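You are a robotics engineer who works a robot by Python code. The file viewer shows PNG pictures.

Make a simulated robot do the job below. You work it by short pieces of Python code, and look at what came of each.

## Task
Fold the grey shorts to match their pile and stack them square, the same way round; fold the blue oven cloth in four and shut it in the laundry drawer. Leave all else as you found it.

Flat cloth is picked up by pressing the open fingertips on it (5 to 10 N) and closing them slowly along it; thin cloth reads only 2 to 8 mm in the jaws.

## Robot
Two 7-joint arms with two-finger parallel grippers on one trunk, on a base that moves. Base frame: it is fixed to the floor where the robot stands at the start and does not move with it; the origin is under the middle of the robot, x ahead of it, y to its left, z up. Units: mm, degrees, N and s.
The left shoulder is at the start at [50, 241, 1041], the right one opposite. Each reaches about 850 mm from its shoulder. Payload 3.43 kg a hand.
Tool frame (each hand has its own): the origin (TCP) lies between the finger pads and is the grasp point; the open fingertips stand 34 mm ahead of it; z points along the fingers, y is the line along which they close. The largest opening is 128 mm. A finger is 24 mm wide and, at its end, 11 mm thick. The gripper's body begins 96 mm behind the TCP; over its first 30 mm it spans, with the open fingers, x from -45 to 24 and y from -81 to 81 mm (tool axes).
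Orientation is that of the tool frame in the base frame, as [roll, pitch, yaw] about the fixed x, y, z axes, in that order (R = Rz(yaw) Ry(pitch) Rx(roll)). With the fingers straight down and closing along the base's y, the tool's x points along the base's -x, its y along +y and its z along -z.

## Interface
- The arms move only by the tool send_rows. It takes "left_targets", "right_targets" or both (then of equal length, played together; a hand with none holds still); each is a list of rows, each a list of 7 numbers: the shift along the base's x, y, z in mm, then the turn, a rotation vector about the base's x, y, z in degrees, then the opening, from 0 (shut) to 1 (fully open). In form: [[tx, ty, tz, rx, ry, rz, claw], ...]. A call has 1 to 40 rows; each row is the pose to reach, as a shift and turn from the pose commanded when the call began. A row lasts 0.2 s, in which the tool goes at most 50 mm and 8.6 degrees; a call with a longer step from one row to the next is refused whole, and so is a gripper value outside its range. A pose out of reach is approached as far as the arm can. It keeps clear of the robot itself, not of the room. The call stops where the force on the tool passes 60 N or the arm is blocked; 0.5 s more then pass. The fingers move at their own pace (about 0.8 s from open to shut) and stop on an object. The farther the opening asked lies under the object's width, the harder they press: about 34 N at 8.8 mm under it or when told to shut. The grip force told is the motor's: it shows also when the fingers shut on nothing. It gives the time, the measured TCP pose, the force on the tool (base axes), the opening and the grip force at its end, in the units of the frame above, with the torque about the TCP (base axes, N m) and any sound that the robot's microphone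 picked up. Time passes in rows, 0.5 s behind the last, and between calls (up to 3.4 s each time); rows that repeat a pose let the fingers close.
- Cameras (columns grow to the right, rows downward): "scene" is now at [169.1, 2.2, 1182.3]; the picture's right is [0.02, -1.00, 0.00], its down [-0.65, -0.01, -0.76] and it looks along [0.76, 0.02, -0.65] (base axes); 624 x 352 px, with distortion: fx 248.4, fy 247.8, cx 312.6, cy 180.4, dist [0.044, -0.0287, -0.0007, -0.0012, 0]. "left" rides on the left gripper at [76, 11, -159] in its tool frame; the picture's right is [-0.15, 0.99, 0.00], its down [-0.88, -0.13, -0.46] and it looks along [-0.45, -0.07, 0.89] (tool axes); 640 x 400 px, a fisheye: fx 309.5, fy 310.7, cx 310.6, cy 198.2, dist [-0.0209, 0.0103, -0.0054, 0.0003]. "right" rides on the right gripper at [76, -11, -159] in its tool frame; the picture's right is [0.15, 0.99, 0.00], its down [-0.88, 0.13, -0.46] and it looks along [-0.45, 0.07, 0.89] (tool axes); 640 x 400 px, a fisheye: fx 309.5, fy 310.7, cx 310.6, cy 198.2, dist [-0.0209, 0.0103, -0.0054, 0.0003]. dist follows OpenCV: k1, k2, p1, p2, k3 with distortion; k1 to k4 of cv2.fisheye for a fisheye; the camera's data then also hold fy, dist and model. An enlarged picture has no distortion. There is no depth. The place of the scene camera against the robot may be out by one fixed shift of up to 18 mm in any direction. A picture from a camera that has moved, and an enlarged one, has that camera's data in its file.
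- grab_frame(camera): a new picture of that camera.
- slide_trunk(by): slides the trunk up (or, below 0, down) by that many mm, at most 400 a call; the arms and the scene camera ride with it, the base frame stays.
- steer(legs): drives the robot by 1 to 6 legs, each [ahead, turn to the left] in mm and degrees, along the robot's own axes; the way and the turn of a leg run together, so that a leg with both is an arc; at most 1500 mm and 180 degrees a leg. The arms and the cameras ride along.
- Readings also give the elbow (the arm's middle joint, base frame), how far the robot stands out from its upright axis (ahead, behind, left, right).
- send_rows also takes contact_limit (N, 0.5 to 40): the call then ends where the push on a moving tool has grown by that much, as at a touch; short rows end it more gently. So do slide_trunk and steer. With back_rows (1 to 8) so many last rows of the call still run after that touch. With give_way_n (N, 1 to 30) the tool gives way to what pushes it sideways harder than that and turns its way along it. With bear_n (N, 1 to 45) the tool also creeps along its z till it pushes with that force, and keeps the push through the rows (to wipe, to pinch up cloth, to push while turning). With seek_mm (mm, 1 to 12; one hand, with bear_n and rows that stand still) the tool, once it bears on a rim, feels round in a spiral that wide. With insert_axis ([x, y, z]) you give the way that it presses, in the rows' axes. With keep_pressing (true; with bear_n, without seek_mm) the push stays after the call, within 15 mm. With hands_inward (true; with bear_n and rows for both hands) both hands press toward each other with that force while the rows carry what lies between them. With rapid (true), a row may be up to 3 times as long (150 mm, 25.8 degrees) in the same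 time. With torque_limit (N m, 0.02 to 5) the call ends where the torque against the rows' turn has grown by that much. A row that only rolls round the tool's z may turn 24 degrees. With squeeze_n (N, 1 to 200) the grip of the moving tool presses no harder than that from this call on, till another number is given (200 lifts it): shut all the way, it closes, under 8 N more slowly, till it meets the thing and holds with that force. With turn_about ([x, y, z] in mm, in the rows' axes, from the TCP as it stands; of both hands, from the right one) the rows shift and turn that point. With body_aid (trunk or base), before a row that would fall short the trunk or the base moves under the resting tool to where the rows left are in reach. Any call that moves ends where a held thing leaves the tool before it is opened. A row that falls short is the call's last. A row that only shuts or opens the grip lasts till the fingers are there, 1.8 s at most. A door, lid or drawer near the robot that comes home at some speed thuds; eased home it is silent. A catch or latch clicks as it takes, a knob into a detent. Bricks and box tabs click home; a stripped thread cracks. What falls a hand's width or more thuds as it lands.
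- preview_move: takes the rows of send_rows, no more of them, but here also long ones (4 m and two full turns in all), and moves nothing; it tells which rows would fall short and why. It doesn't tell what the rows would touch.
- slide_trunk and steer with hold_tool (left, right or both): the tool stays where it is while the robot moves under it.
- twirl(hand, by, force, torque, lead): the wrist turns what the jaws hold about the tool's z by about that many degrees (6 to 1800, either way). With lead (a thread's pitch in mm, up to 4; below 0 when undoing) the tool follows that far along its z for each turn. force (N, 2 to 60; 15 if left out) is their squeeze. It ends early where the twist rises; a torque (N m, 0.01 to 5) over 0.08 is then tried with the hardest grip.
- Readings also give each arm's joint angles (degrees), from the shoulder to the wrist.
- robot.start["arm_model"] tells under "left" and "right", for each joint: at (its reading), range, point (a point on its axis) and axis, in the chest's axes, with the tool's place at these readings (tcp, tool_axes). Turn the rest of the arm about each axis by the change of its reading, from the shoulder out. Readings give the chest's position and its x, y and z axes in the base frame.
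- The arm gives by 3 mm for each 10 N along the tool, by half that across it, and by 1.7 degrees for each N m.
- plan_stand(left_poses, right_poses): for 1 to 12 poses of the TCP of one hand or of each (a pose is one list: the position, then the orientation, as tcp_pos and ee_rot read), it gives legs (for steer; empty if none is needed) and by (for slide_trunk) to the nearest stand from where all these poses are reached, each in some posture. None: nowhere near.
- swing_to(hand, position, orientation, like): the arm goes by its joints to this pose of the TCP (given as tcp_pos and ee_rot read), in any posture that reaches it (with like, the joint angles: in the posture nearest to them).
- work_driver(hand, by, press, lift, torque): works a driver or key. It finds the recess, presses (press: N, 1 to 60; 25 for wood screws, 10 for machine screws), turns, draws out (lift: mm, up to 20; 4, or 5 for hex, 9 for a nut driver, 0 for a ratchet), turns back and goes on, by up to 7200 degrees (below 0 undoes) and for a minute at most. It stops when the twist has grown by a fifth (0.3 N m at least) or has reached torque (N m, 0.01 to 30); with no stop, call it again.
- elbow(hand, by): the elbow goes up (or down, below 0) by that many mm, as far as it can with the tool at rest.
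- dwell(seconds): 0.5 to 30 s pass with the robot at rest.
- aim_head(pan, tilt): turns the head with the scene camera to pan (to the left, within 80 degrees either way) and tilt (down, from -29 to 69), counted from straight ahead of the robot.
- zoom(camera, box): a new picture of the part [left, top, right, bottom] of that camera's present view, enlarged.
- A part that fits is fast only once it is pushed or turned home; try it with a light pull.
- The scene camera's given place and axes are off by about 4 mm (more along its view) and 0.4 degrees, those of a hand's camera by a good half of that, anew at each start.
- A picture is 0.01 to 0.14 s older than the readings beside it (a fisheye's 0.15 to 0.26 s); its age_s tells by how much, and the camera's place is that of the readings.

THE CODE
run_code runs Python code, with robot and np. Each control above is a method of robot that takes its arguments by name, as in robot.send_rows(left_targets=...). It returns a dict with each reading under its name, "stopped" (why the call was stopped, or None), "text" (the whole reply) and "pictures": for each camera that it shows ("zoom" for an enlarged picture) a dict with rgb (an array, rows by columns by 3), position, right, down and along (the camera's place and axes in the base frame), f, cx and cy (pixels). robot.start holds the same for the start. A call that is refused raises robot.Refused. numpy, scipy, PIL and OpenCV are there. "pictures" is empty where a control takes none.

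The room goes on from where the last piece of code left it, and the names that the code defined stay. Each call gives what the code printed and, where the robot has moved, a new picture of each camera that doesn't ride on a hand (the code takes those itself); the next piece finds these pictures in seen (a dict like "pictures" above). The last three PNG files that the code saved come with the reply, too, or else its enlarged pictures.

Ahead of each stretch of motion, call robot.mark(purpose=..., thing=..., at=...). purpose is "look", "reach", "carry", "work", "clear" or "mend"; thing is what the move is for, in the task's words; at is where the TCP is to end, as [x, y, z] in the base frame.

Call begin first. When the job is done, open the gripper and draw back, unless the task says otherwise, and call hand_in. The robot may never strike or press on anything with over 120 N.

Request:
begin()

```text
The code runs in /workdir/runs/start0.
clock: 0.0
left_tcp_pos: [417.0, 142.8, 1029.3]
left_ee_rot: [-180.0, 0.0, -179.9]
left_contact_force: [0.0, 0.0, 0.0]
left_wrist_torque: [0.0, 0.0, 0.0]
left_width: 128.0
left_grip_force: 0.1
left_joint angles: [131.2, 32.8, -103.1, 95.1, -55.1, 97.3, -119.3]
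left_elbow: [257.0, 393.0, 1216.0]
right_tcp_pos: [443.9, -247.3, 1056.5]
right_ee_rot: [180.0, 0.1, -180.0]
right_contact_force: [0.0, 0.0, 0.0]
right_wrist_torque: [0.0, 0.0, 0.0]
right_width: 128.0
right_grip_force: 0.0
right_joint angles: [143.7, 39.3, -121.8, 87.8, -51.3, 98.3, -140.3]
right_elbow: [207.0, -424.0, 1237.0]
trunk travel left (down, up): [-212.0, 189.0]
robot x, y, heading: [2.9, -1.3, 0.1]
stands out: [490.0, 280.0, 460.0, 500.0]
chest position: [-0.0, 0.0, 1040.8]
chest axes: [[1.0, 0.0, 0.0], [0.0, 1.0, 0.0], [0.0, 0.0, 1.0]]
head pan, tilt: [1.3, 40.7]
at 0 s; pictures: scene
```

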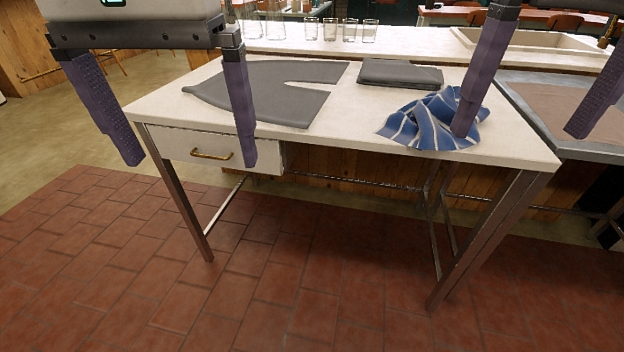

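```python
print(robot.start.keys())
for k,v in robot.start.items():
    if k not in ('pictures','text'): print(k, v)
from PIL import Image
def save(p,name):
    Image.fromarray(np.asarray(p['rgb']).astype(np.uint8)).save(name)
def info(p):
    return {k:v for k,v in p.items() if k!='rgb'}
print(info(robot.start['pictures']['scene']))
z=robot.zoom(camera='scene',box=[160,30,400,165]); print(z['text']); save(z['pictures']['zoom'],'z1.png')
z=robot.zoom(camera='scene',box=[330,40,530,160]); save(z['pictures']['zoom'],'z2.png'); print(info(z['pictures']['zoom']))
l=robot.grab_frame(camera='left'); r=robot.grab_frame(camera='right')
print(info(l['pictures']['left']))
Image.fromarray(np.vstack([l['pictures']['left']['rgb'],r['pictures']['right']['rgb']])).save('h.png')
```

```text
dict_keys(['stopped', 'text', 'clock', 'left_tcp_pos', 'left_ee_rot', 'left_contact_force', 'left_wrist_torque', 'left_width', 'left_grip_force', 'left_joint angles', 'left_elbow', 'right_tcp_pos', 'right_ee_rot', 'right_contact_force', 'right_wrist_torque', 'right_width', 'right_grip_force', 'right_joint angles', 'right_elbow', 'trunk travel left (down, up)', 'robot x, y, heading', 'stands out', 'chest position', 'chest axes', 'head pan, tilt', 'pictures', 'arm_model'])
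stopped None
clock 0.0
left_tcp_pos [417.0, 142.8, 1029.3]
left_ee_rot [-180.0, 0.0, -179.9]
left_contact_force [0.0, 0.0, 0.0]
left_wrist_torque [0.0, 0.0, 0.0]
left_width 128.0
left_grip_force 0.1
left_joint angles [131.2, 32.8, -103.1, 95.1, -55.1, 97.3, -119.3]
left_elbow [257.0, 393.0, 1216.0]
right_tcp_pos [443.9, -247.3, 1056.5]
right_ee_rot [180.0, 0.1, -180.0]
right_contact_force [0.0, 0.0, 0.0]
right_wrist_torque [0.0, 0.0, 0.0]
right_width 128.0
right_grip_force 0.0
right_joint angles [143.7, 39.3, -121.8, 87.8, -51.3, 98.3, -140.3]
right_elbow [207.0, -424.0, 1237.0]
trunk travel left (down, up) [-212.0, 189.0]
robot x, y, heading [2.9, -1.3, 0.1]
stands out [490.0, 280.0, 460.0, 500.0]
chest position [-0.0, 0.0, 1040.8]
chest axes [[1.0, 0.0, 0.0], [0.0, 1.0, 0.0], [0.0, 0.0, 1.0]]
head pan, tilt [1.3, 40.7]
arm_model {'left': {'at': [131.17, 32.79, -103.09, 95.1, -55.12, 97.27, -119.35], 'range': [[-66.0, 170.0], [-23.0, 147.0], [-147.0, 147.0], [2.0, 144.0], [-164.0, 164.0], [-115.0, 115.0], [-172.0, 172.0]], 'point': [[50.0, 176.8, 0.0], [50.0, 241.2, 0.0], [108.8, 291.5, 51.5], [257.1, 392.7, 175.1], [317.5, 319.1, 198.6], [417.0, 142.9, 224.5], [417.0, 142.9, 169.5]], 'axis': [[0.0, -1.0, 0.0], [-0.6583, 0.0, 0.7528], [-0.6328, -0.5416, -0.5534], [0.5489, 0.1904, -0.814], [-0.4877, 0.8637, -0.1269], [0.8708, 0.4917, -0.0004], [0.0001, 0.0005, 1.0]], 'slides': [False, False, False, False, False, False, False], 'tcp': [417.0, 142.8, -11.5], 'tool_axes': [[-1.0, -0.0018, 0.0001], [-0.0018, 1.0, -0.0005], [-0.0001, -0.0005, -1.0]]}, 'right': {'at': [143.7, 39.26, -121.82, 87.81, -51.31, 98.27, -140.25], 'range': [[-66.0, 170.0], [-23.0, 147.0], [-147.0, 147.0], [2.0, 144.0], [-164.0, 164.0], [-115.0, 115.0], [-172.0, 172.0]], 'point': [[50.0, -176.7, 0.0],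 [50.0, -241.1, 0.0], [92.6, -300.0, 58.0], [207.0, -424.2, 195.9], [288.5, -376.6, 222.1], [443.6, -247.4, 251.7], [443.7, -247.4, 196.7]], 'axis': [[0.0, -1.0, 0.0], [0.8059, 0.0, -0.592], [0.4584, -0.6329, 0.624], [-0.4872, 0.4083, 0.772], [0.7603, 0.6332, 0.1449], [-0.6399, 0.7685, -0.0005], [0.0012, 0.0003, -1.0]], 'slides': [False, False, False, False, False, False, False], 'tcp': [443.9, -247.3, 15.7], 'tool_axes': [[-1.0, -0.0007, -0.0012], [-0.0007, 1.0, 0.0003], [0.0012, 0.0003, -1.0]]}}
{'position': array([ 169.1,    2.2, 1182.3]), 'right': array([ 0.0225, -0.9997,  0.    ]), 'down': array([-0.6515, -0.0146, -0.7585]), 'along': array([ 0.7584,  0.017 , -0.6516]), 'f': 248.4, 'cx': 312.6, 'cy': 180.4, 'fy': 247.8, 'dist': array([ 0.044 , -0.0287, -0.0007, -0.0012,  0.    ]), 'model': 'radial', 'age_s': 0.131}
2.62 times; it has an f, cx and cy of its own
{'position': array([ 169.1,    2.2, 1182.3]), 'right': array([ 0.0225, -0.9997,  0.    ]), 'down': array([-0.6515, -0.0146, -0.7585]), 'along': array([ 0.7584,  0.017 , -0.6516]), 'f': 730.8, 'cx': -29.7, 'cy': 409.1, 'age_s': 0.131}
{'position': array([ 341.1,  153.6, 1189.1]), 'right': array([ 0.1442,  0.9896, -0.0016]), 'down': array([ 0.8807, -0.1276,  0.4561]), 'along': array([ 0.4511, -0.0673, -0.8899]), 'f': 309.5, 'cx': 310.6, 'cy': 198.2, 'fy': 310.7, 'dist': array([-0.0209,  0.0103, -0.0054,  0.0003]), 'model': 'fisheye', 'age_s': 0.219}
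at 0 s; pictures: z1.png, z2.png, h.png
```

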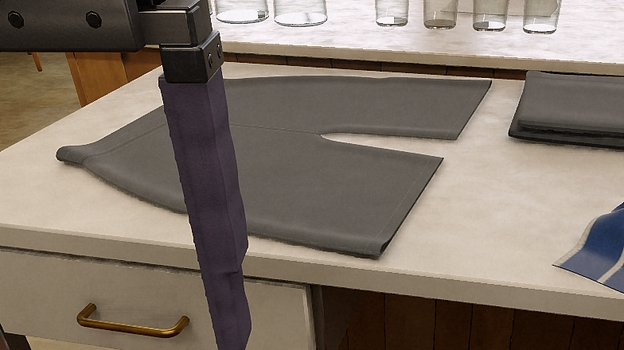

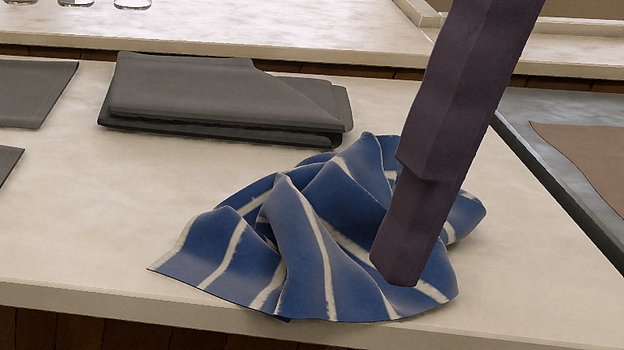

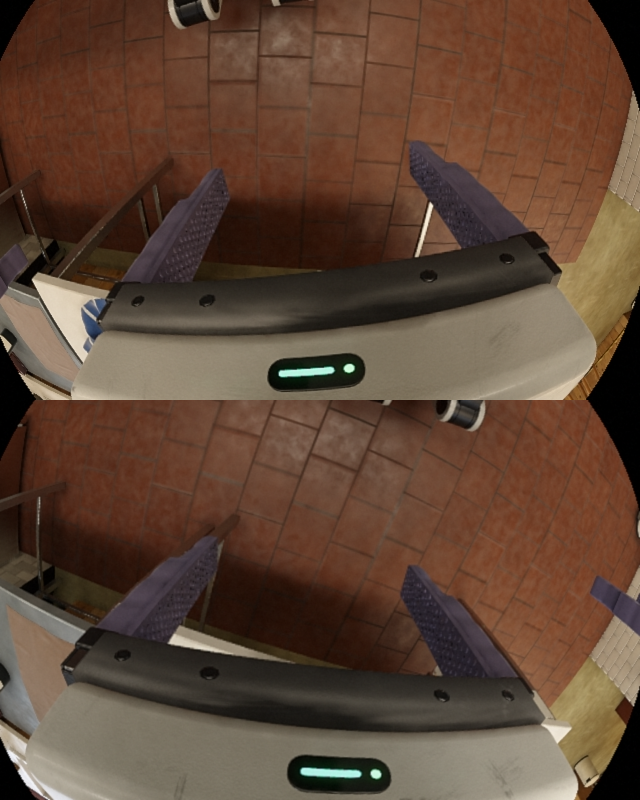

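```python
import cv2
from scipy.spatial.transform import Rotation as Rot
def ray(p,u,v):
    f=p['f']; fy=p.get('fy',f)
    K=np.array([[f,0,p['cx']],[0,fy,p['cy']],[0,0,1.]])
    pt=np.array([[[u,v]]],dtype=np.float64)
    m=p.get('model',None)
    if m=='fisheye': x,y=cv2.fisheye.undistortPoints(pt,K,np.array(p['dist'],float))[0,0]
    elif m=='radial': x,y=cv2.undistortPoints(pt,K,np.array(p['dist'],float))[0,0]
    else: x,y=(u-p['cx'])/f,(v-p['cy'])/fy
    d=x*np.array(p['right'])+y*np.array(p['down'])+np.array(p['along'])
    return np.array(p['position'],float), d/np.linalg.norm(d)
def onz(p,u,v,z):
    o,d=ray(p,u,v); return o+d*(z-o[2])/d[2]
def proj(p,P):
    P=np.atleast_2d(np.array(P,float)); q=P-np.array(p['position'])
    c=np.stack([q@np.array(p['right']),q@np.array(p['down']),q@np.array(p['along'])],1)
    f=p['f']; fy=p.get('fy',f); m=p.get('model',None)
    if m=='fisheye':
        r=np.hypot(c[:,0],c[:,1]); th=np.arctan2(r,c[:,2]); k=p['dist']
        td=th*(1+k[0]*th**2+k[1]*th**4+k[2]*th**6+k[3]*th**8)
        x=c[:,0]/np.maximum(r,1e-9)*td; y=c[:,1]/np.maximum(r,1e-9)*td
    else:
        x=c[:,0]/c[:,2]; y=c[:,1]/c[:,2]
        if m=='radial':
            k1,k2,p1,p2,k3=p['dist']; r2=x*x+y*y; s=1+k1*r2+k2*r2**2+k3*r2**3
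            x,y=x*s+2*p1*x*y+p2*(r2+2*x*x), y*s+p1*(r2+2*y*y)+2*p2*x*y
    return np.stack([f*x+p['cx'],fy*y+p['cy']],1)
def tri(obs):
    A=np.zeros((3,3));b=np.zeros(3)
    for p,u,v in obs:
        o,d=ray(p,u,v);M=np.eye(3)-np.outer(d,d);A+=M;b+=M@o
    X=np.linalg.solve(A,b)
    return X,[float(np.linalg.norm((np.eye(3)-np.outer(ray(p,u,v)[1],ray(p,u,v)[1]))@(X-ray(p,u,v)[0]))) for p,u,v in obs]
S0=robot.start['pictures']['scene']
np.set_printoptions(precision=1,suppress=True)
print(onz(S0,209,262,0),onz(S0,429,311,0))
for z in (700,750,800,850,900):
    print(z,[onz(S0,u,v,z) for u,v in [(122,109),(560,164),(493,72),(222,55)]])
Image.fromarray(S0['rgb']).resize((1872,1056),Image.LANCZOS).save('s.png')
```

```text
[875.  560.5   0. ] [ 654.4 -510.4    0. ]
700 [array([1189.6,  855. ,  700. ]), array([ 827.6, -770.8,  700. ]), array([ 1733.2, -1024.5,   700. ]), array([2066.7,  678.8,  700. ])]
750 [array([1083.8,  766.6,  750. ]), array([ 759.3, -690.6,  750. ]), array([1571. , -918.1,  750. ]), array([1870. ,  608.7,  750. ])]
800 [array([978. , 678.2, 800. ]), array([ 691. , -610.5,  800. ]), array([1408.9, -811.6,  800. ]), array([1673.3,  538.5,  800. ])]
850 [array([872.2, 589.8, 850. ]), array([ 622.8, -530.4,  850. ]), array([1246.7, -705.2,  850. ]), array([1476.5,  468.4,  850. ])]
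900 [array([766.4, 501.4, 900. ]), array([ 554.5, -450.2,  900. ]), array([1084.6, -598.8,  900. ]), array([1279.8,  398.2,  900. ])]
at 0 s; pictures: s.png
```

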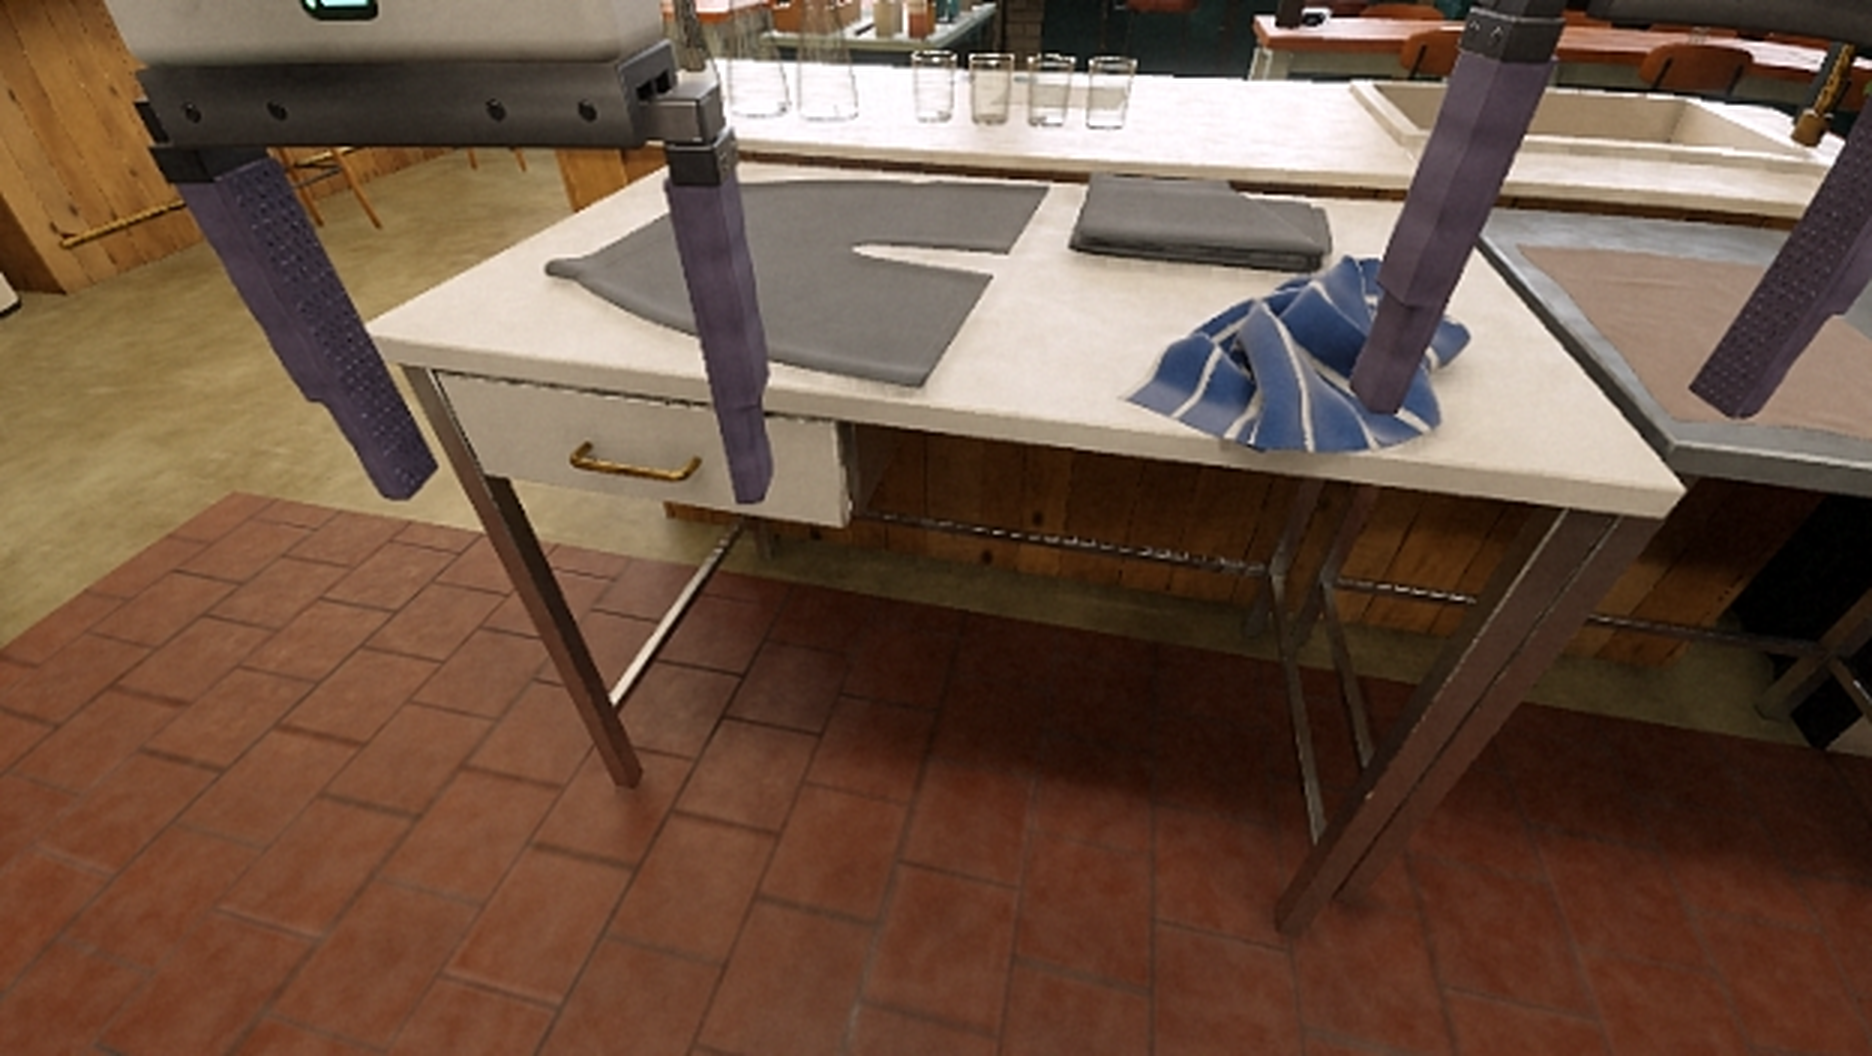

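```python
def zoom(cam,box,name,scale=2):
    z=robot.zoom(camera=cam,box=box)['pictures']['zoom']
    im=Image.fromarray(z['rgb']); im=im.resize((im.width*scale,im.height*scale),Image.LANCZOS); im.save(name); return z
Zp0=zoom('scene',[348,45,452,103],'z1.png')
Zc0=zoom('scene',[368,80,502,156],'z2.png')
def rectify(p,z,x0,x1,y0,y1,res=1.0,T=None):
    # top view: up=+x, left=+y
    xs=np.arange(x1,x0,-res); ys=np.arange(y1,y0,-res)
    X,Y=np.meshgrid(xs,ys,indexing='ij')
    P=np.stack([X.ravel(),Y.ravel(),np.full(X.size,z)],1)
    if T is not None: P=T(P)
    uv=proj(p,P).astype(np.float32)
    return cv2.remap(np.asarray(p['rgb']),uv[:,0].reshape(X.shape),uv[:,1].reshape(X.shape),cv2.INTER_CUBIC)
Zall=robot.zoom(camera='scene',box=[170,20,510,212])['pictures']['zoom']
Image.fromarray(rectify(Zall,850,550,1550,-750,700)).save('top.png')
```

```text
at 0 s; pictures: z1.png, z2.png, top.png
```

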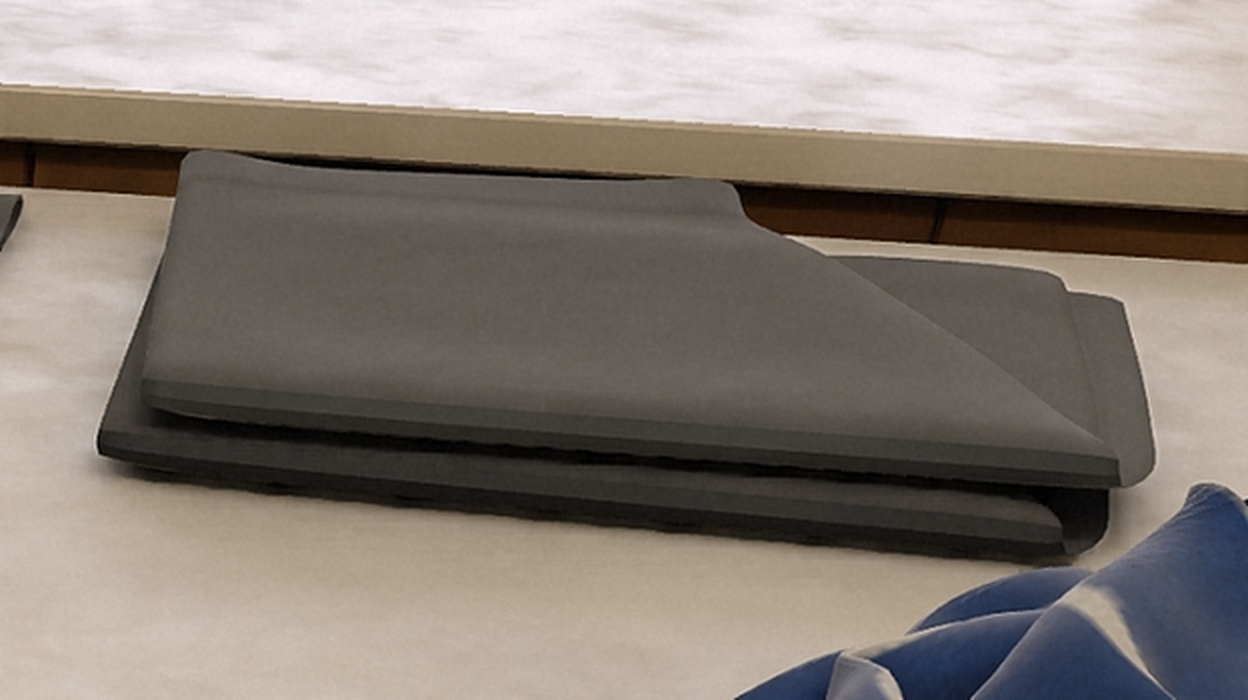

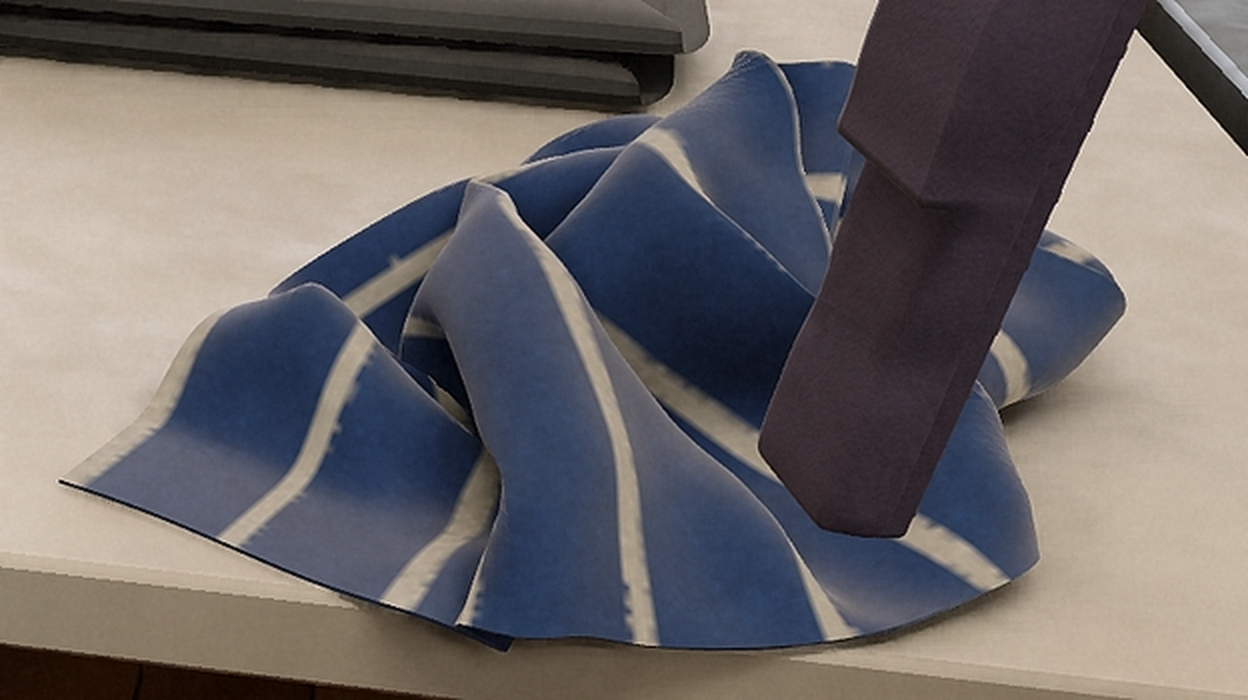

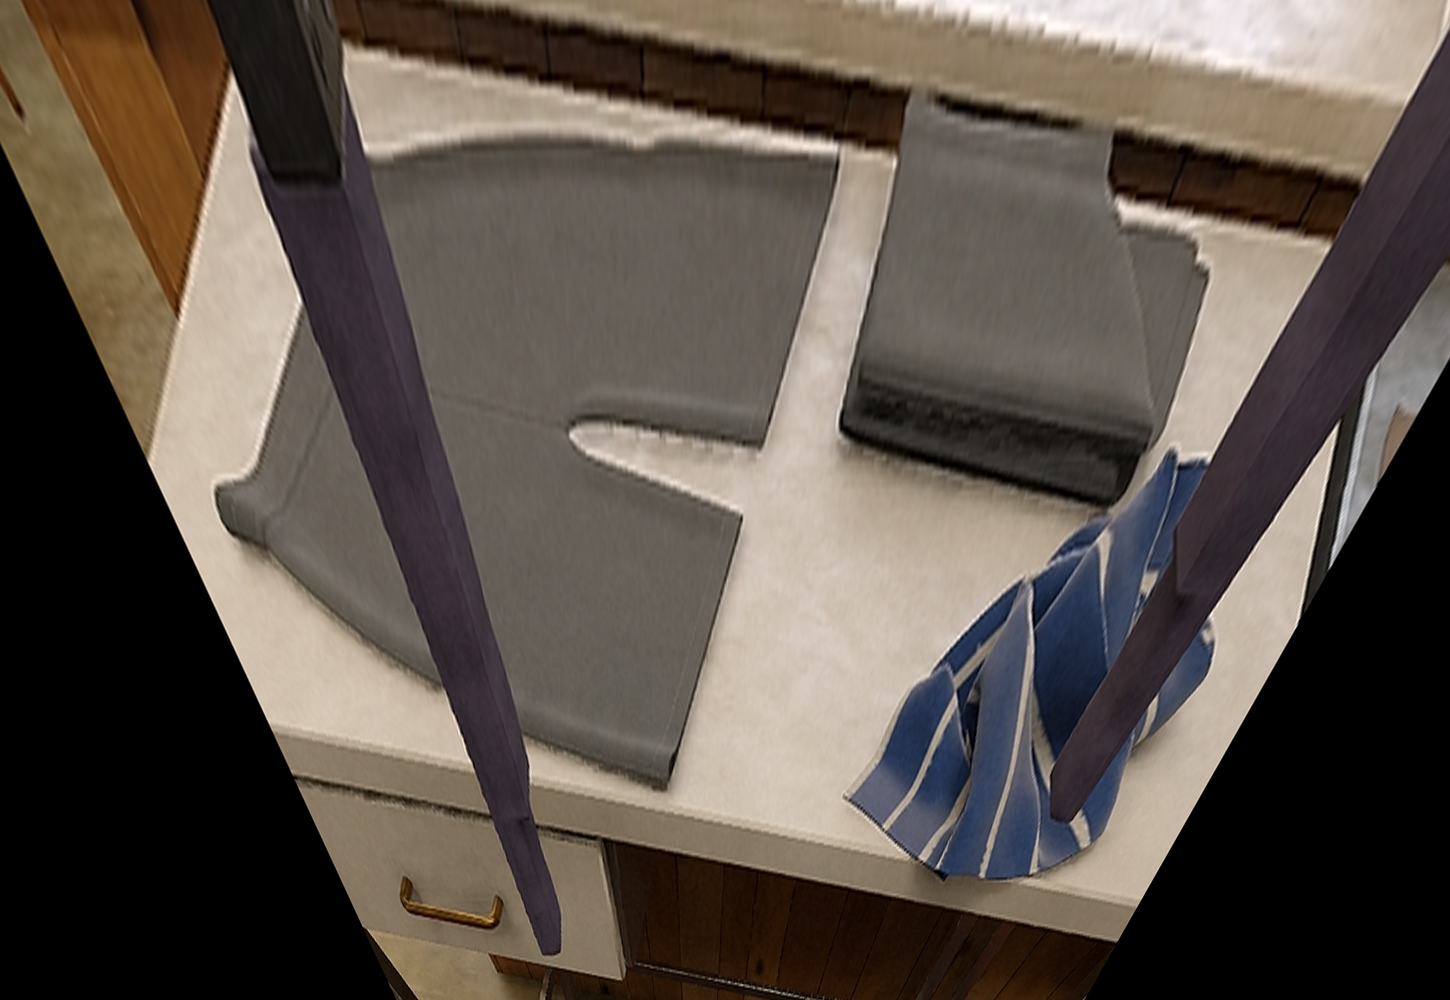

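```python
L0=l['pictures']['left']; R0=r['pictures']['right']
print('wheels',onz(L0,195,25,60),onz(L0,290,4,60),onz(R0,462,28,60),onz(R0,385,3,60))
Za=zoom('scene',[100,85,204,143],'z1.png')
Zb=zoom('scene',[490,130,594,188],'z2.png')
a=robot.zoom(camera='left',box=[0,240,160,340])['pictures']['zoom']
b=robot.zoom(camera='right',box=[480,280,640,380])['pictures']['zoom']
Image.fromarray(np.vstack([a['rgb'],b['rgb']])).save('z3.png')
print(a['rgb'].shape,info(a),info(b))
```

```text
wheels [ 151.3 -247.9   60. ] [153.9 106.4  60. ] [138.4 298.5  60. ] [131.5 -22.8  60. ]
(640, 640, 3) {'position': array([ 341.1,  153.6, 1189.1]), 'right': array([ 0.1,  1. , -0. ]), 'down': array([ 0.9, -0.1,  0.5]), 'along': array([ 0.5, -0.1, -0.9]), 'f': 320.5, 'cx': 687.2, 'cy': -47.6, 'age_s': 0.219} {'position': array([ 368. , -259.3, 1216.3]), 'right': array([-0.1,  1. , -0. ]), 'down': array([0.9, 0.1, 0.5]), 'along': array([ 0.5,  0.1, -0.9]), 'f': 347.7, 'cx': -105.8, 'cy': -105.8, 'age_s': 0.196}
at 0 s; pictures: z1.png, z2.png, z3.png
```

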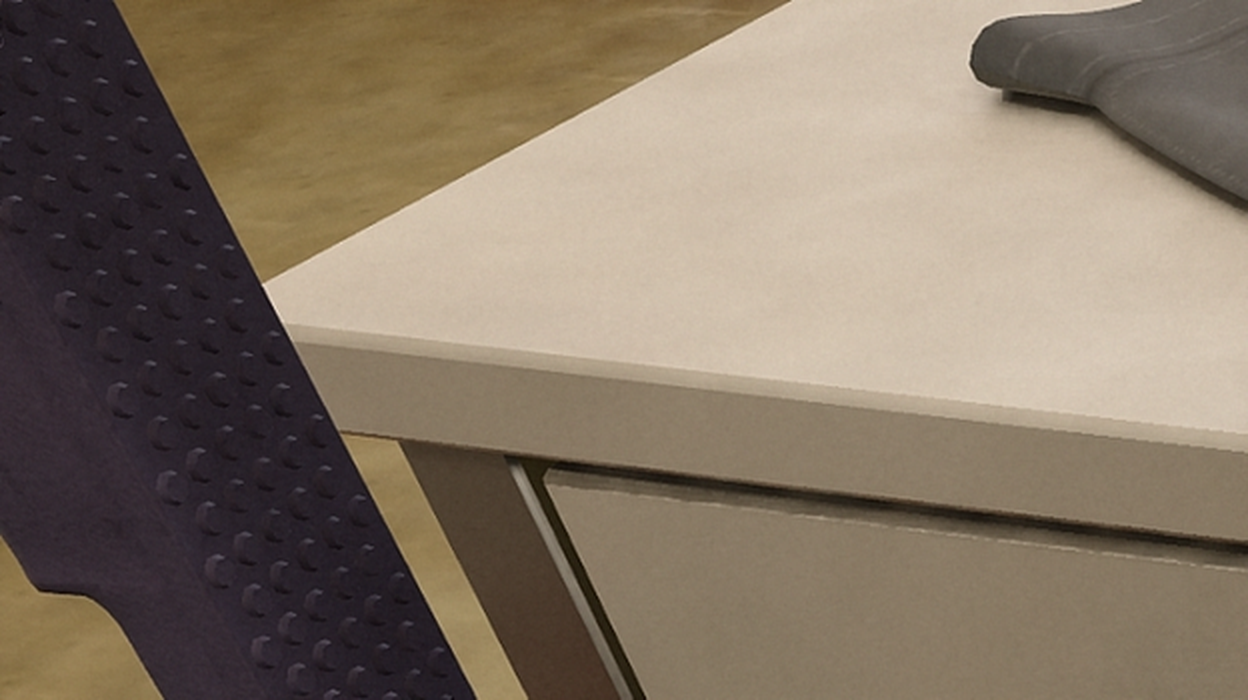

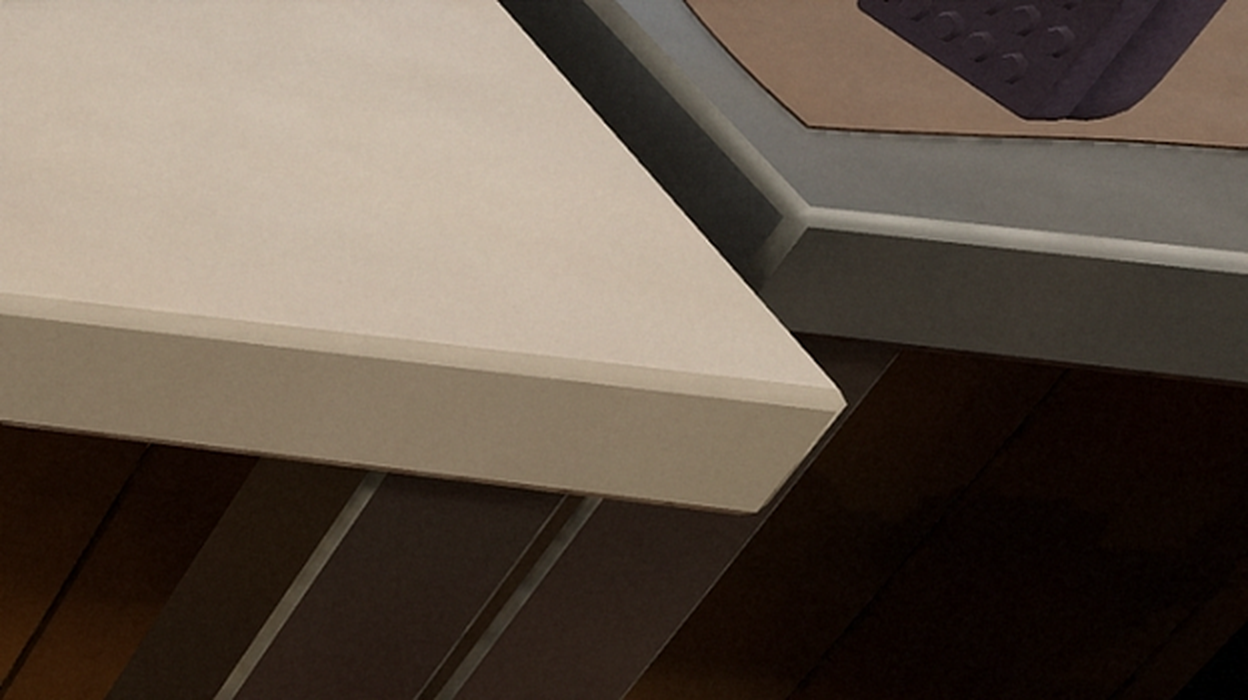

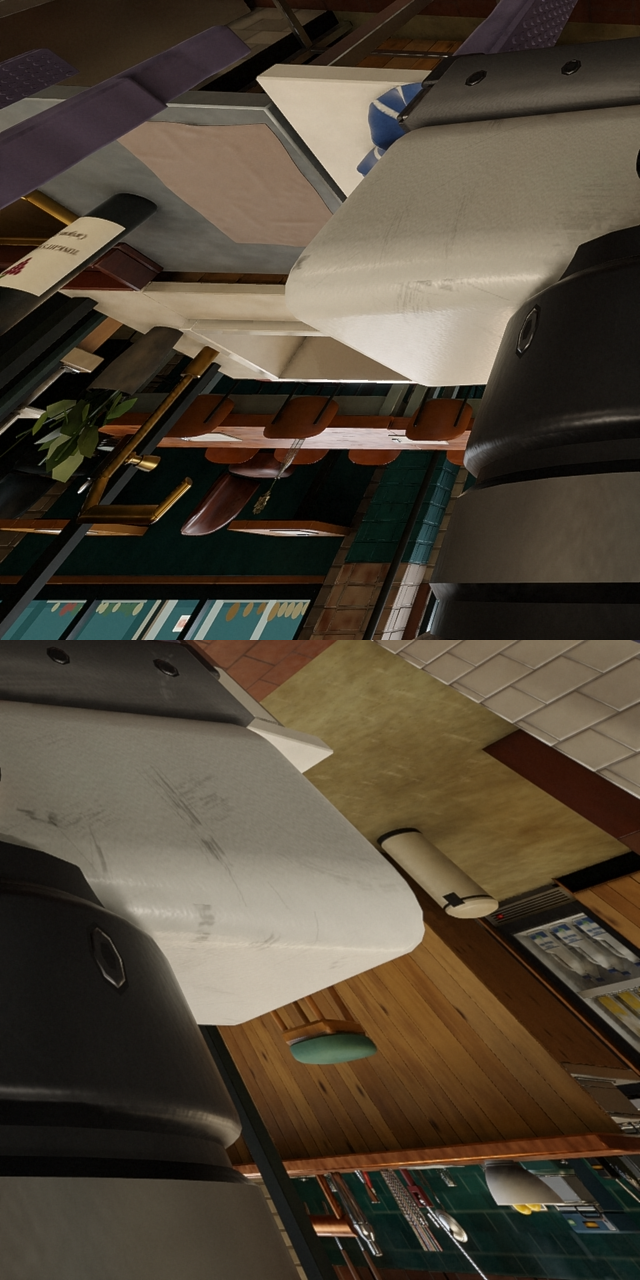

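```python
print(tri([(Zb,842/2,395/2),(a,257,78)]))
for z in (840,850,860):
    print(z,onz(Za,290/2,328/2,z),onz(Za,1240/2,436/2,z),onz(Zb,2/2,298/2,z),onz(Zb,838/2,392/2,z),'left edge',onz(Za,263/2,284/2,z),onz(Za,790/2,2/2,z),'right',onz(Zb,498/2,1/2,z), onz(b,332,752-640,z))
```

```text
(array([ 630.6, -541. ,  848.1]), [0.30044808624899205, 0.3004480862490708])
840 [873.8 590.5 840. ] [821.7 328.8 840. ] [ 670.8 -407.8  840. ] [ 642.4 -553.5  840. ] left edge [899.1 612.7 840. ] [1102.1  568.7  840. ] right [ 795.5 -585.2  840. ] [876.7 608.9 840. ]
850 [853.2 573.3 850. ] [802.6 319.2 850. ] [ 656.2 -395.8  850. ] [ 628.5 -537.3  850. ] left edge [877.7 594.9 850. ] [1074.8  552.2  850. ] right [ 777.2 -568.1  850. ] [863.2 585.8 850. ]
860 [832.7 556.2 860. ] [783.5 309.7 860. ] [ 641.5 -383.9  860. ] [ 614.7 -521.1  860. ] left edge [856.4 577.  860. ] [1047.6  535.6  860. ] right [ 758.9 -550.9  860. ] [849.6 562.7 860. ]
at 0 s; pictures: none, as the robot has not moved
```

```python
robot.mark(purpose='look',thing='table and grey shorts',at=[417,143,1029])
res=robot.aim_head(pan=0,tilt=66)
print(res['text'])
```

```text
clock: 1.3
left_tcp_pos: [417.0, 142.8, 1029.3]
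left_ee_rot: [-180.0, 0.0, -179.9]
left_contact_force: [0.0, 0.1, 0.1]
left_wrist_torque: [-0.02, -0.01, 0.0]
left_width: 128.0
left_grip_force: 0.0
left_joint angles: [131.2, 32.8, -103.1, 95.1, -55.1, 97.3, -119.4]
left_elbow: [257.0, 393.0, 1216.0]
right_tcp_pos: [443.9, -247.3, 1056.5]
right_ee_rot: [180.0, 0.1, -180.0]
right_contact_force: [0.0, 0.0, 0.0]
right_wrist_torque: [0.01, 0.0, -0.01]
right_width: 128.0
right_grip_force: 0.1
right_joint angles: [143.7, 39.3, -121.8, 87.8, -51.3, 98.3, -140.3]
right_elbow: [207.0, -424.0, 1237.0]
trunk travel left (down, up): [-212.0, 189.0]
robot x, y, heading: [2.9, -1.3, 0.1]
stands out: [490.0, 280.0, 460.0, 500.0]
chest position: [-0.0, 0.0, 1040.8]
chest axes: [[1.0, 0.0, 0.0], [0.0, 1.0, 0.0], [0.0, 0.0, 1.0]]
head pan, tilt: [0.0, 66.0]
at 1 s; pictures: scene
```

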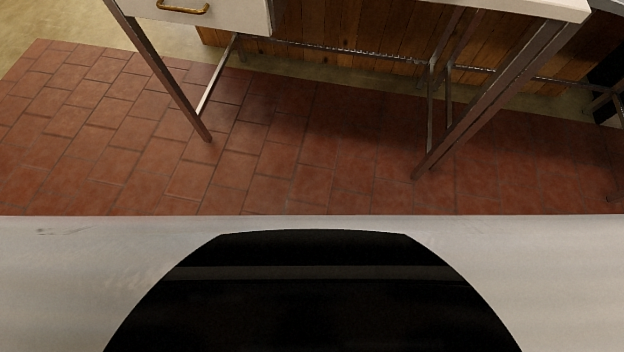

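```python
S1=seen['scene']; np.set_printoptions(precision=3,suppress=True); print(info(S1)); np.set_printoptions(precision=1,suppress=True)
for z in (1120,1100,1080,1040,848,0): print(z,onz(S1,312,215,z))
print(onz(S1,208,142,0),onz(S1,413,181,0))
print(tri([(S1,208,142),(S0,209,262)]))
def Rtool(tilt=0,yaw=0,side=0):
    # fingers down, closing along y, leaned so that the fingers point forward by tilt; then turned by yaw
    return Rot.from_euler('z',yaw,degrees=True)*Rot.from_euler('y',-tilt,degrees=True)*Rot.from_euler('x',side,degrees=True)*Rot.from_euler('xyz',[180,0,180],degrees=True)
def eul(R): return R.as_euler('xyz',degrees=True).tolist()
for x,t in [(600,0),(650,0),(700,20),(750,30),(780,45),(820,45),(850,55),(880,60)]:
    ps=robot.plan_stand(left_poses=[[x,240,875]+eul(Rtool(t))])
    print(x,t,ps if ps is None else {k:v for k,v in ps.items() if k in('legs','by')}, ps['text'][:200] if ps else '')
```

```text
{'position': array([ 137.3,    0. , 1144.9]), 'right': array([ 0.001, -1.   ,  0.   ]), 'down': array([-0.913, -0.001, -0.407]), 'along': array([ 0.407,  0.   , -0.913]), 'f': 248.4, 'cx': 312.6, 'cy': 180.4, 'fy': 247.8, 'dist': array([ 0.044, -0.029, -0.001, -0.001,  0.   ]), 'model': 'radial', 'age_s': 0.126}
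1120 [ 144.5    0.1 1120. ]
1100 [ 150.2    0.1 1100. ]
1080 [ 156.     0.2 1080. ]
1040 [ 167.5    0.3 1040. ]
848 [222.8   0.8 848. ]
0 [467.   3.   0.]
[873.  561.6   0. ] [ 644.1 -503.3    0. ]
(array([895.9, 578.1, -35.5]), [0.846913033422301, 0.8469130334220366])
600 0 {'legs': [[75.0, 0.0]], 'by': 0.0} legs: [[75.0, 0.0]]
by: 0.0
650 0 {'legs': [[150.0, 0.0]], 'by': 0.0} legs: [[150.0, 0.0]]
by: 0.0
700 20 {'legs': [[150.0, 0.0]], 'by': 0.0} legs: [[150.0, 0.0]]
by: 0.0
750 30 {'legs': [[150.0, 0.0]], 'by': 0.0} legs: [[150.0, 0.0]]
by: 0.0
780 45 {'legs': [[75.0, 0.0]], 'by': 0.0} legs: [[75.0, 0.0]]
by: 0.0
820 45 {'legs': [[150.0, 0.0]], 'by': 0.0} legs: [[150.0, 0.0]]
by: 0.0
850 55 {'legs': [[150.0, 0.0]], 'by': 0.0} legs: [[150.0, 0.0]]
by: 0.0
880 60 {'legs': [[150.0, 0.0]], 'by': 0.0} legs: [[150.0, 0.0]]
by: 0.0
at 1 s; pictures: scene
```

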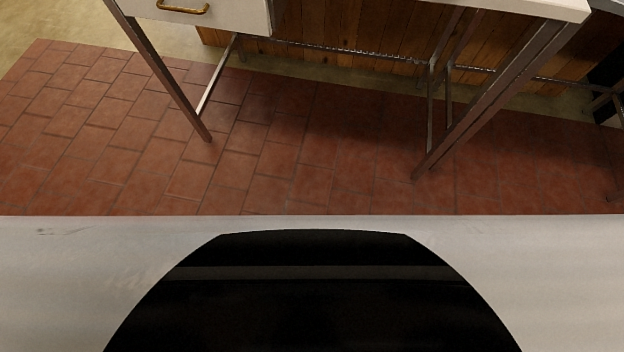

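```python
state=res
def pose(st,h):
    return np.array(st[h+'_tcp_pos'],float), Rot.from_euler('xyz',st[h+'_ee_rot'],degrees=True)
def row_to(st,h,P,R,c):
    p0,R0=pose(st,h)
    return list(map(float,np.array(P)-p0))+list(map(float,(R*R0.inv()).as_rotvec(degrees=True)))+[c]
for x,t in [(600,0),(700,20),(750,30),(780,45),(820,45),(850,55),(880,65)]:
    pv=robot.preview_move(left_targets=[row_to(state,'left',[x,240,875],Rtool(t),1)])
    print(x,t,pv['text'])
print(pv.keys())
```

```text
600 0 every row is in reach
700 20 every row is in reach
750 30 every row is in reach
780 45 every row is in reach
820 45 every row is in reach
850 55 every row is in reach
880 65 left hand would fall short: row 1 (row 1: the arm is stretched; short by 11.0 mm and 1.0 degrees; no clear posture reaches the last pose from here; it does with the base 100.0 mm ahead and 0.0 to the left; with body_aid the robot looks for a place from which the rows are in reach)
dict_keys(['stopped', 'text', 'left hand would fall short', 'pictures'])
at 1 s; pictures: scene
```

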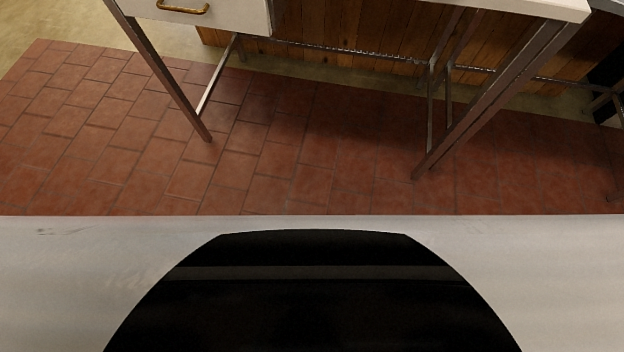

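```python
def Raxes(zv,yv):
    zv=np.array(zv,float); zv/=np.linalg.norm(zv); yv=np.array(yv,float); yv-=zv*(yv@zv); yv/=np.linalg.norm(yv)
    return Rot.from_matrix(np.stack([np.cross(yv,zv),yv,zv],1))
for z in (950,850,750,650):
  for x in (260,220,180,140,100,60):
    Rr=Raxes([-0.5,-0.5,-0.7],[-0.7,0.7,0])
    rows=[row_to(state,'left',[330,40,z],Rr,0),row_to(state,'left',[x,0,z],Rr,0)]
    pv=robot.preview_move(left_targets=rows)
    print(z,x,pv['text'][:170])
```

```text
950 260 every row is in reach
950 220 every row is in reach
950 180 left hand would fall short: row 2 (row 2: the arm would meet the robot's body; short by 28.0 mm and 0.0 degrees; no clear posture reaches the last pose from here; it does
950 140 left hand would fall short: row 2 (row 2: the arm would meet the robot's body; short by 68.0 mm and 0.0 degrees; no clear posture reaches the last pose from here; it does
950 100 left hand would fall short: row 2 (row 2: the arm would meet the robot's body; short by 108.0 mm and 0.0 degrees; no clear posture reaches the last pose from here; it doe
950 60 left hand would fall short: row 2 (row 2: the arm would meet the robot's body; short by 149.0 mm and 0.0 degrees; no clear posture reaches the last pose from here; it doe
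850 260 every row is in reach
850 220 every row is in reach
850 180 left hand would fall short: row 2 (row 2: the arm would meet the robot's body; short by 35.0 mm and 0.0 degrees; no clear posture reaches the last pose from here; it does
850 140 left hand would fall short: row 2 (row 2: the arm would meet the robot's body; short by 76.0 mm and 0.0 degrees; no clear posture reaches the last pose from here; it does
850 100 left hand would fall short: row 2 (row 2: the arm would meet the robot's body; short by 115.0 mm and 0.0 degrees; no clear posture reaches the last pose from here; it doe
850 60 left hand would fall short: row 2 (row 2: the arm would meet the robot's body; short by 156.0 mm and 0.0 degrees; no clear posture reaches the last pose from here; it doe
750 260 every row is in reach
750 220 every row is in reach
750 180 every row is in reach
750 140 left hand would fall short: row 2 (row 2: the arm would meet the robot's body; short by 44.0 mm and 0.0 degrees; no clear posture reaches the last pose from here; it does
750 100 left hand would fall short: row 2 (row 2: the arm would meet the robot's body; short by 85.0 mm and 0.0 degrees; no clear posture reaches the last pose from here; it does
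750 60 left hand would fall short: row 2 (row 2: the arm would meet the robot's body; short by 124.0 mm and 0.0 degrees; no clear posture reaches the last pose from here; it doe
650 260 every row is in reach
650 220 every row is in reach
650 180 every row is in reach
650 140 left hand would fall short: row 2 (row 2: the arm would meet the robot's body; short by 44.0 mm and 0.0 degrees; no clear posture reaches the last pose from here; it does
650 100 left hand would fall short: row 2 (row 2: the arm would meet the robot's body; short by 83.0 mm and 0.0 degrees; no clear posture reaches the last pose from here; it does
650 60 left hand would fall short: row 2 (row 2: the arm would meet the robot's body; short by 124.0 mm and 0.0 degrees; no clear posture reaches the last pose from here; it doe
at 1 s; pictures: scene
```

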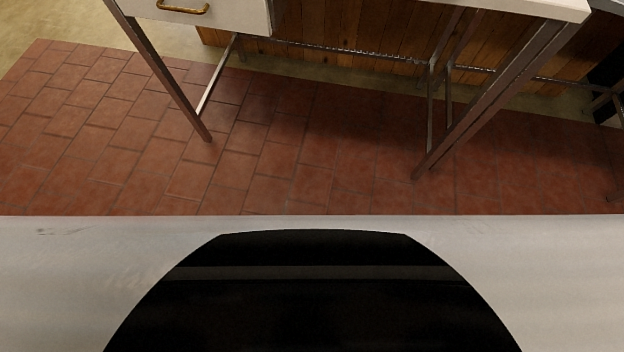

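```python
a=robot.zoom(camera='left',box=[150,0,330,60])['pictures']['zoom']
b=robot.zoom(camera='right',box=[340,0,520,60])['pictures']['zoom']
print(a['rgb'].shape,b['rgb'].shape)
Image.fromarray(np.vstack([a['rgb'],b['rgb']])).save('z3.png')
for z in (875,850,825,800,775):
    Rr=Raxes([-0.5,-0.5,-0.7],[-0.7,0.7,0])
    rows=[row_to(state,'left',[330,40,z],Rr,0),row_to(state,'left',[100,0,z],Rr,0)]
    pv=robot.preview_move(left_targets=rows)
    print(z,pv['text'][30:120])
for y in (60,120,180,240,300):
  for z in (900,700):
    Rr=Raxes([-0.7,0,-0.7],[0,1,0])
    rows=[row_to(state,'left',[330,y,z],Rr,0),row_to(state,'left',[60,y,z],Rr,0)]
    pv=robot.preview_move(left_targets=rows)
    print(y,z,pv['text'][0:120])
```

```text
(640, 640, 3) (640, 640, 3)
875 w 2 (row 2: the arm would meet the robot's body; short by 115.0 mm and 0.0 degrees; no cle
850 w 2 (row 2: the arm would meet the robot's body; short by 115.0 mm and 0.0 degrees; no cle
825 w 2 (row 2: the arm would meet the robot's body; short by 115.0 mm and 0.0 degrees; no cle
800 w 2 (row 2: the arm would meet the robot's body; short by 111.0 mm and 0.0 degrees; no cle
775 w 2 (row 2: the arm would meet the robot's body; short by 98.0 mm and 0.0 degrees; no clea
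60 900 left hand would fall short: row 2 (row 2: the arm would meet the robot's body; short by 111.0 mm and 0.0 degrees; no cle
60 700 left hand would fall short: row 2 (row 2: the arm would meet the robot's body; short by 79.0 mm and 0.0 degrees; no clea
120 900 left hand would fall short: row 2 (row 2: the arm would meet the robot's body; short by 111.0 mm and 0.0 degrees; no cle
120 700 left hand would fall short: row 2 (row 2: the arm would meet the robot's body; short by 79.0 mm and 0.0 degrees; no clea
180 900 left hand would fall short: row 2 (row 2: the arm would meet the robot's body; short by 111.0 mm and 0.0 degrees; no cle
180 700 left hand would fall short: row 2 (row 2: the arm would meet the robot's body; short by 79.0 mm and 0.0 degrees; no clea
240 900 left hand would fall short: row 2 (row 2: joint 4 at its end (1 is at the shoulder); short by 49.0 mm and 0.0 degrees; n
240 700 left hand would fall short: row 2 (row 2: the arm would meet the robot's body; short by 79.0 mm and 0.0 degrees; no clea
300 900 left hand would fall short: row 2 (row 2: joint 4 at its end (1 is at the shoulder); short by 41.0 mm and 0.0 degrees; n
300 700 every row is in reach
at 1 s; pictures: scene, z3.png
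```

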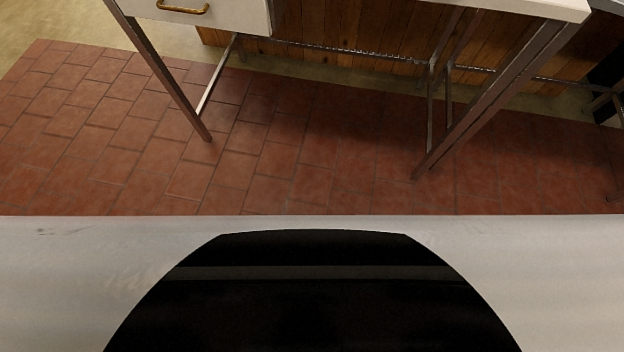

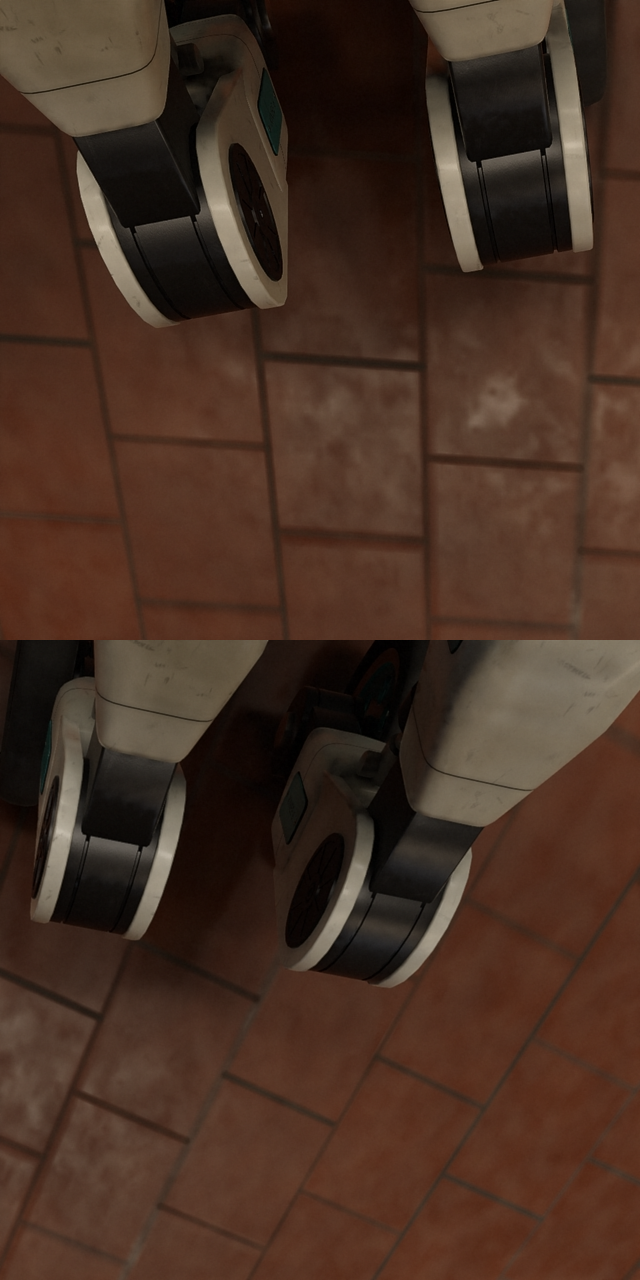

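```python
from scipy.optimize import fsolve
TH=-11.4
RT=Rot.from_euler('z',TH,degrees=True)
def B(P): return RT.apply(np.array(P,float))
def T(P): return RT.inv().apply(np.array(P,float))
def sim_legs(p,legs):
    x,y,h=p; h=np.radians(h)
    for d,t in legs:
        t=np.radians(t)
        if abs(t)<1e-6: x+=d*np.cos(h); y+=d*np.sin(h)
        else: x+=d/t*(np.sin(h+t)-np.sin(h)); y+=-d/t*(np.cos(h+t)-np.cos(h))
        h+=t
    return np.array([x,y,np.degrees(h)])
p0=state['robot x, y, heading']; g=B([296,395,0])
def mk(v): return [[120,v[0]],[v[1],0],[120,TH-p0[2]-v[0]]]
v=fsolve(lambda v: sim_legs(p0,mk(v))[:2]-g[:2],[50,300]); legs=[[float(a),float(b)] for a,b in mk(v)]; print(legs)
robot.mark(purpose='reach',thing='grey shorts',at=B([713,538,1149]).tolist())
state=robot.slide_trunk(by=120)
state=robot.aim_head(pan=0,tilt=46)
state=robot.steer(legs=legs)
print(state['text']); print(T(list(state['robot x, y, heading'][:2])+[0]))
```

```text
[[120.0, 55.68087247813714], [282.0079590227675, 0.0], [120.0, -67.18087247813713]]
clock: 12.0
left_tcp_pos: [809.1, 383.0, 1149.3]
left_ee_rot: [180.0, 0.0, 168.2]
left_contact_force: [-0.8, 1.0, 0.0]
left_wrist_torque: [-0.32, -0.09, -0.08]
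left_width: 128.0
left_grip_force: 0.1
left_joint angles: [131.2, 32.8, -103.0, 95.1, -55.1, 97.3, -119.3]
left_elbow: [705.0, 661.0, 1336.0]
right_tcp_pos: [754.9, -4.0, 1176.4]
right_ee_rot: [180.0, 0.1, 168.1]
right_contact_force: [0.1, 0.1, -0.8]
right_wrist_torque: [0.05, -0.1, -0.02]
right_width: 128.0
right_grip_force: 0.0
right_joint angles: [143.6, 39.4, -121.7, 87.9, -51.4, 98.3, -140.2]
right_elbow: [487.0, -128.0, 1356.0]
trunk travel left (down, up): [-332.0, 69.0]
robot x, y, heading: [371.8, 327.0, -11.9]
stands out: [490.0, 280.0, 460.0, 500.0]
chest position: [371.9, 329.9, 1160.7]
chest axes: [[0.9784, -0.2068, 0.0003], [0.2068, 0.9784, -0.0001], [-0.0003, 0.0001, 1.0]]
head pan, tilt: [0.0, 46.1]
[299.8 394.    0. ]
at 12 s; pictures: scene
```

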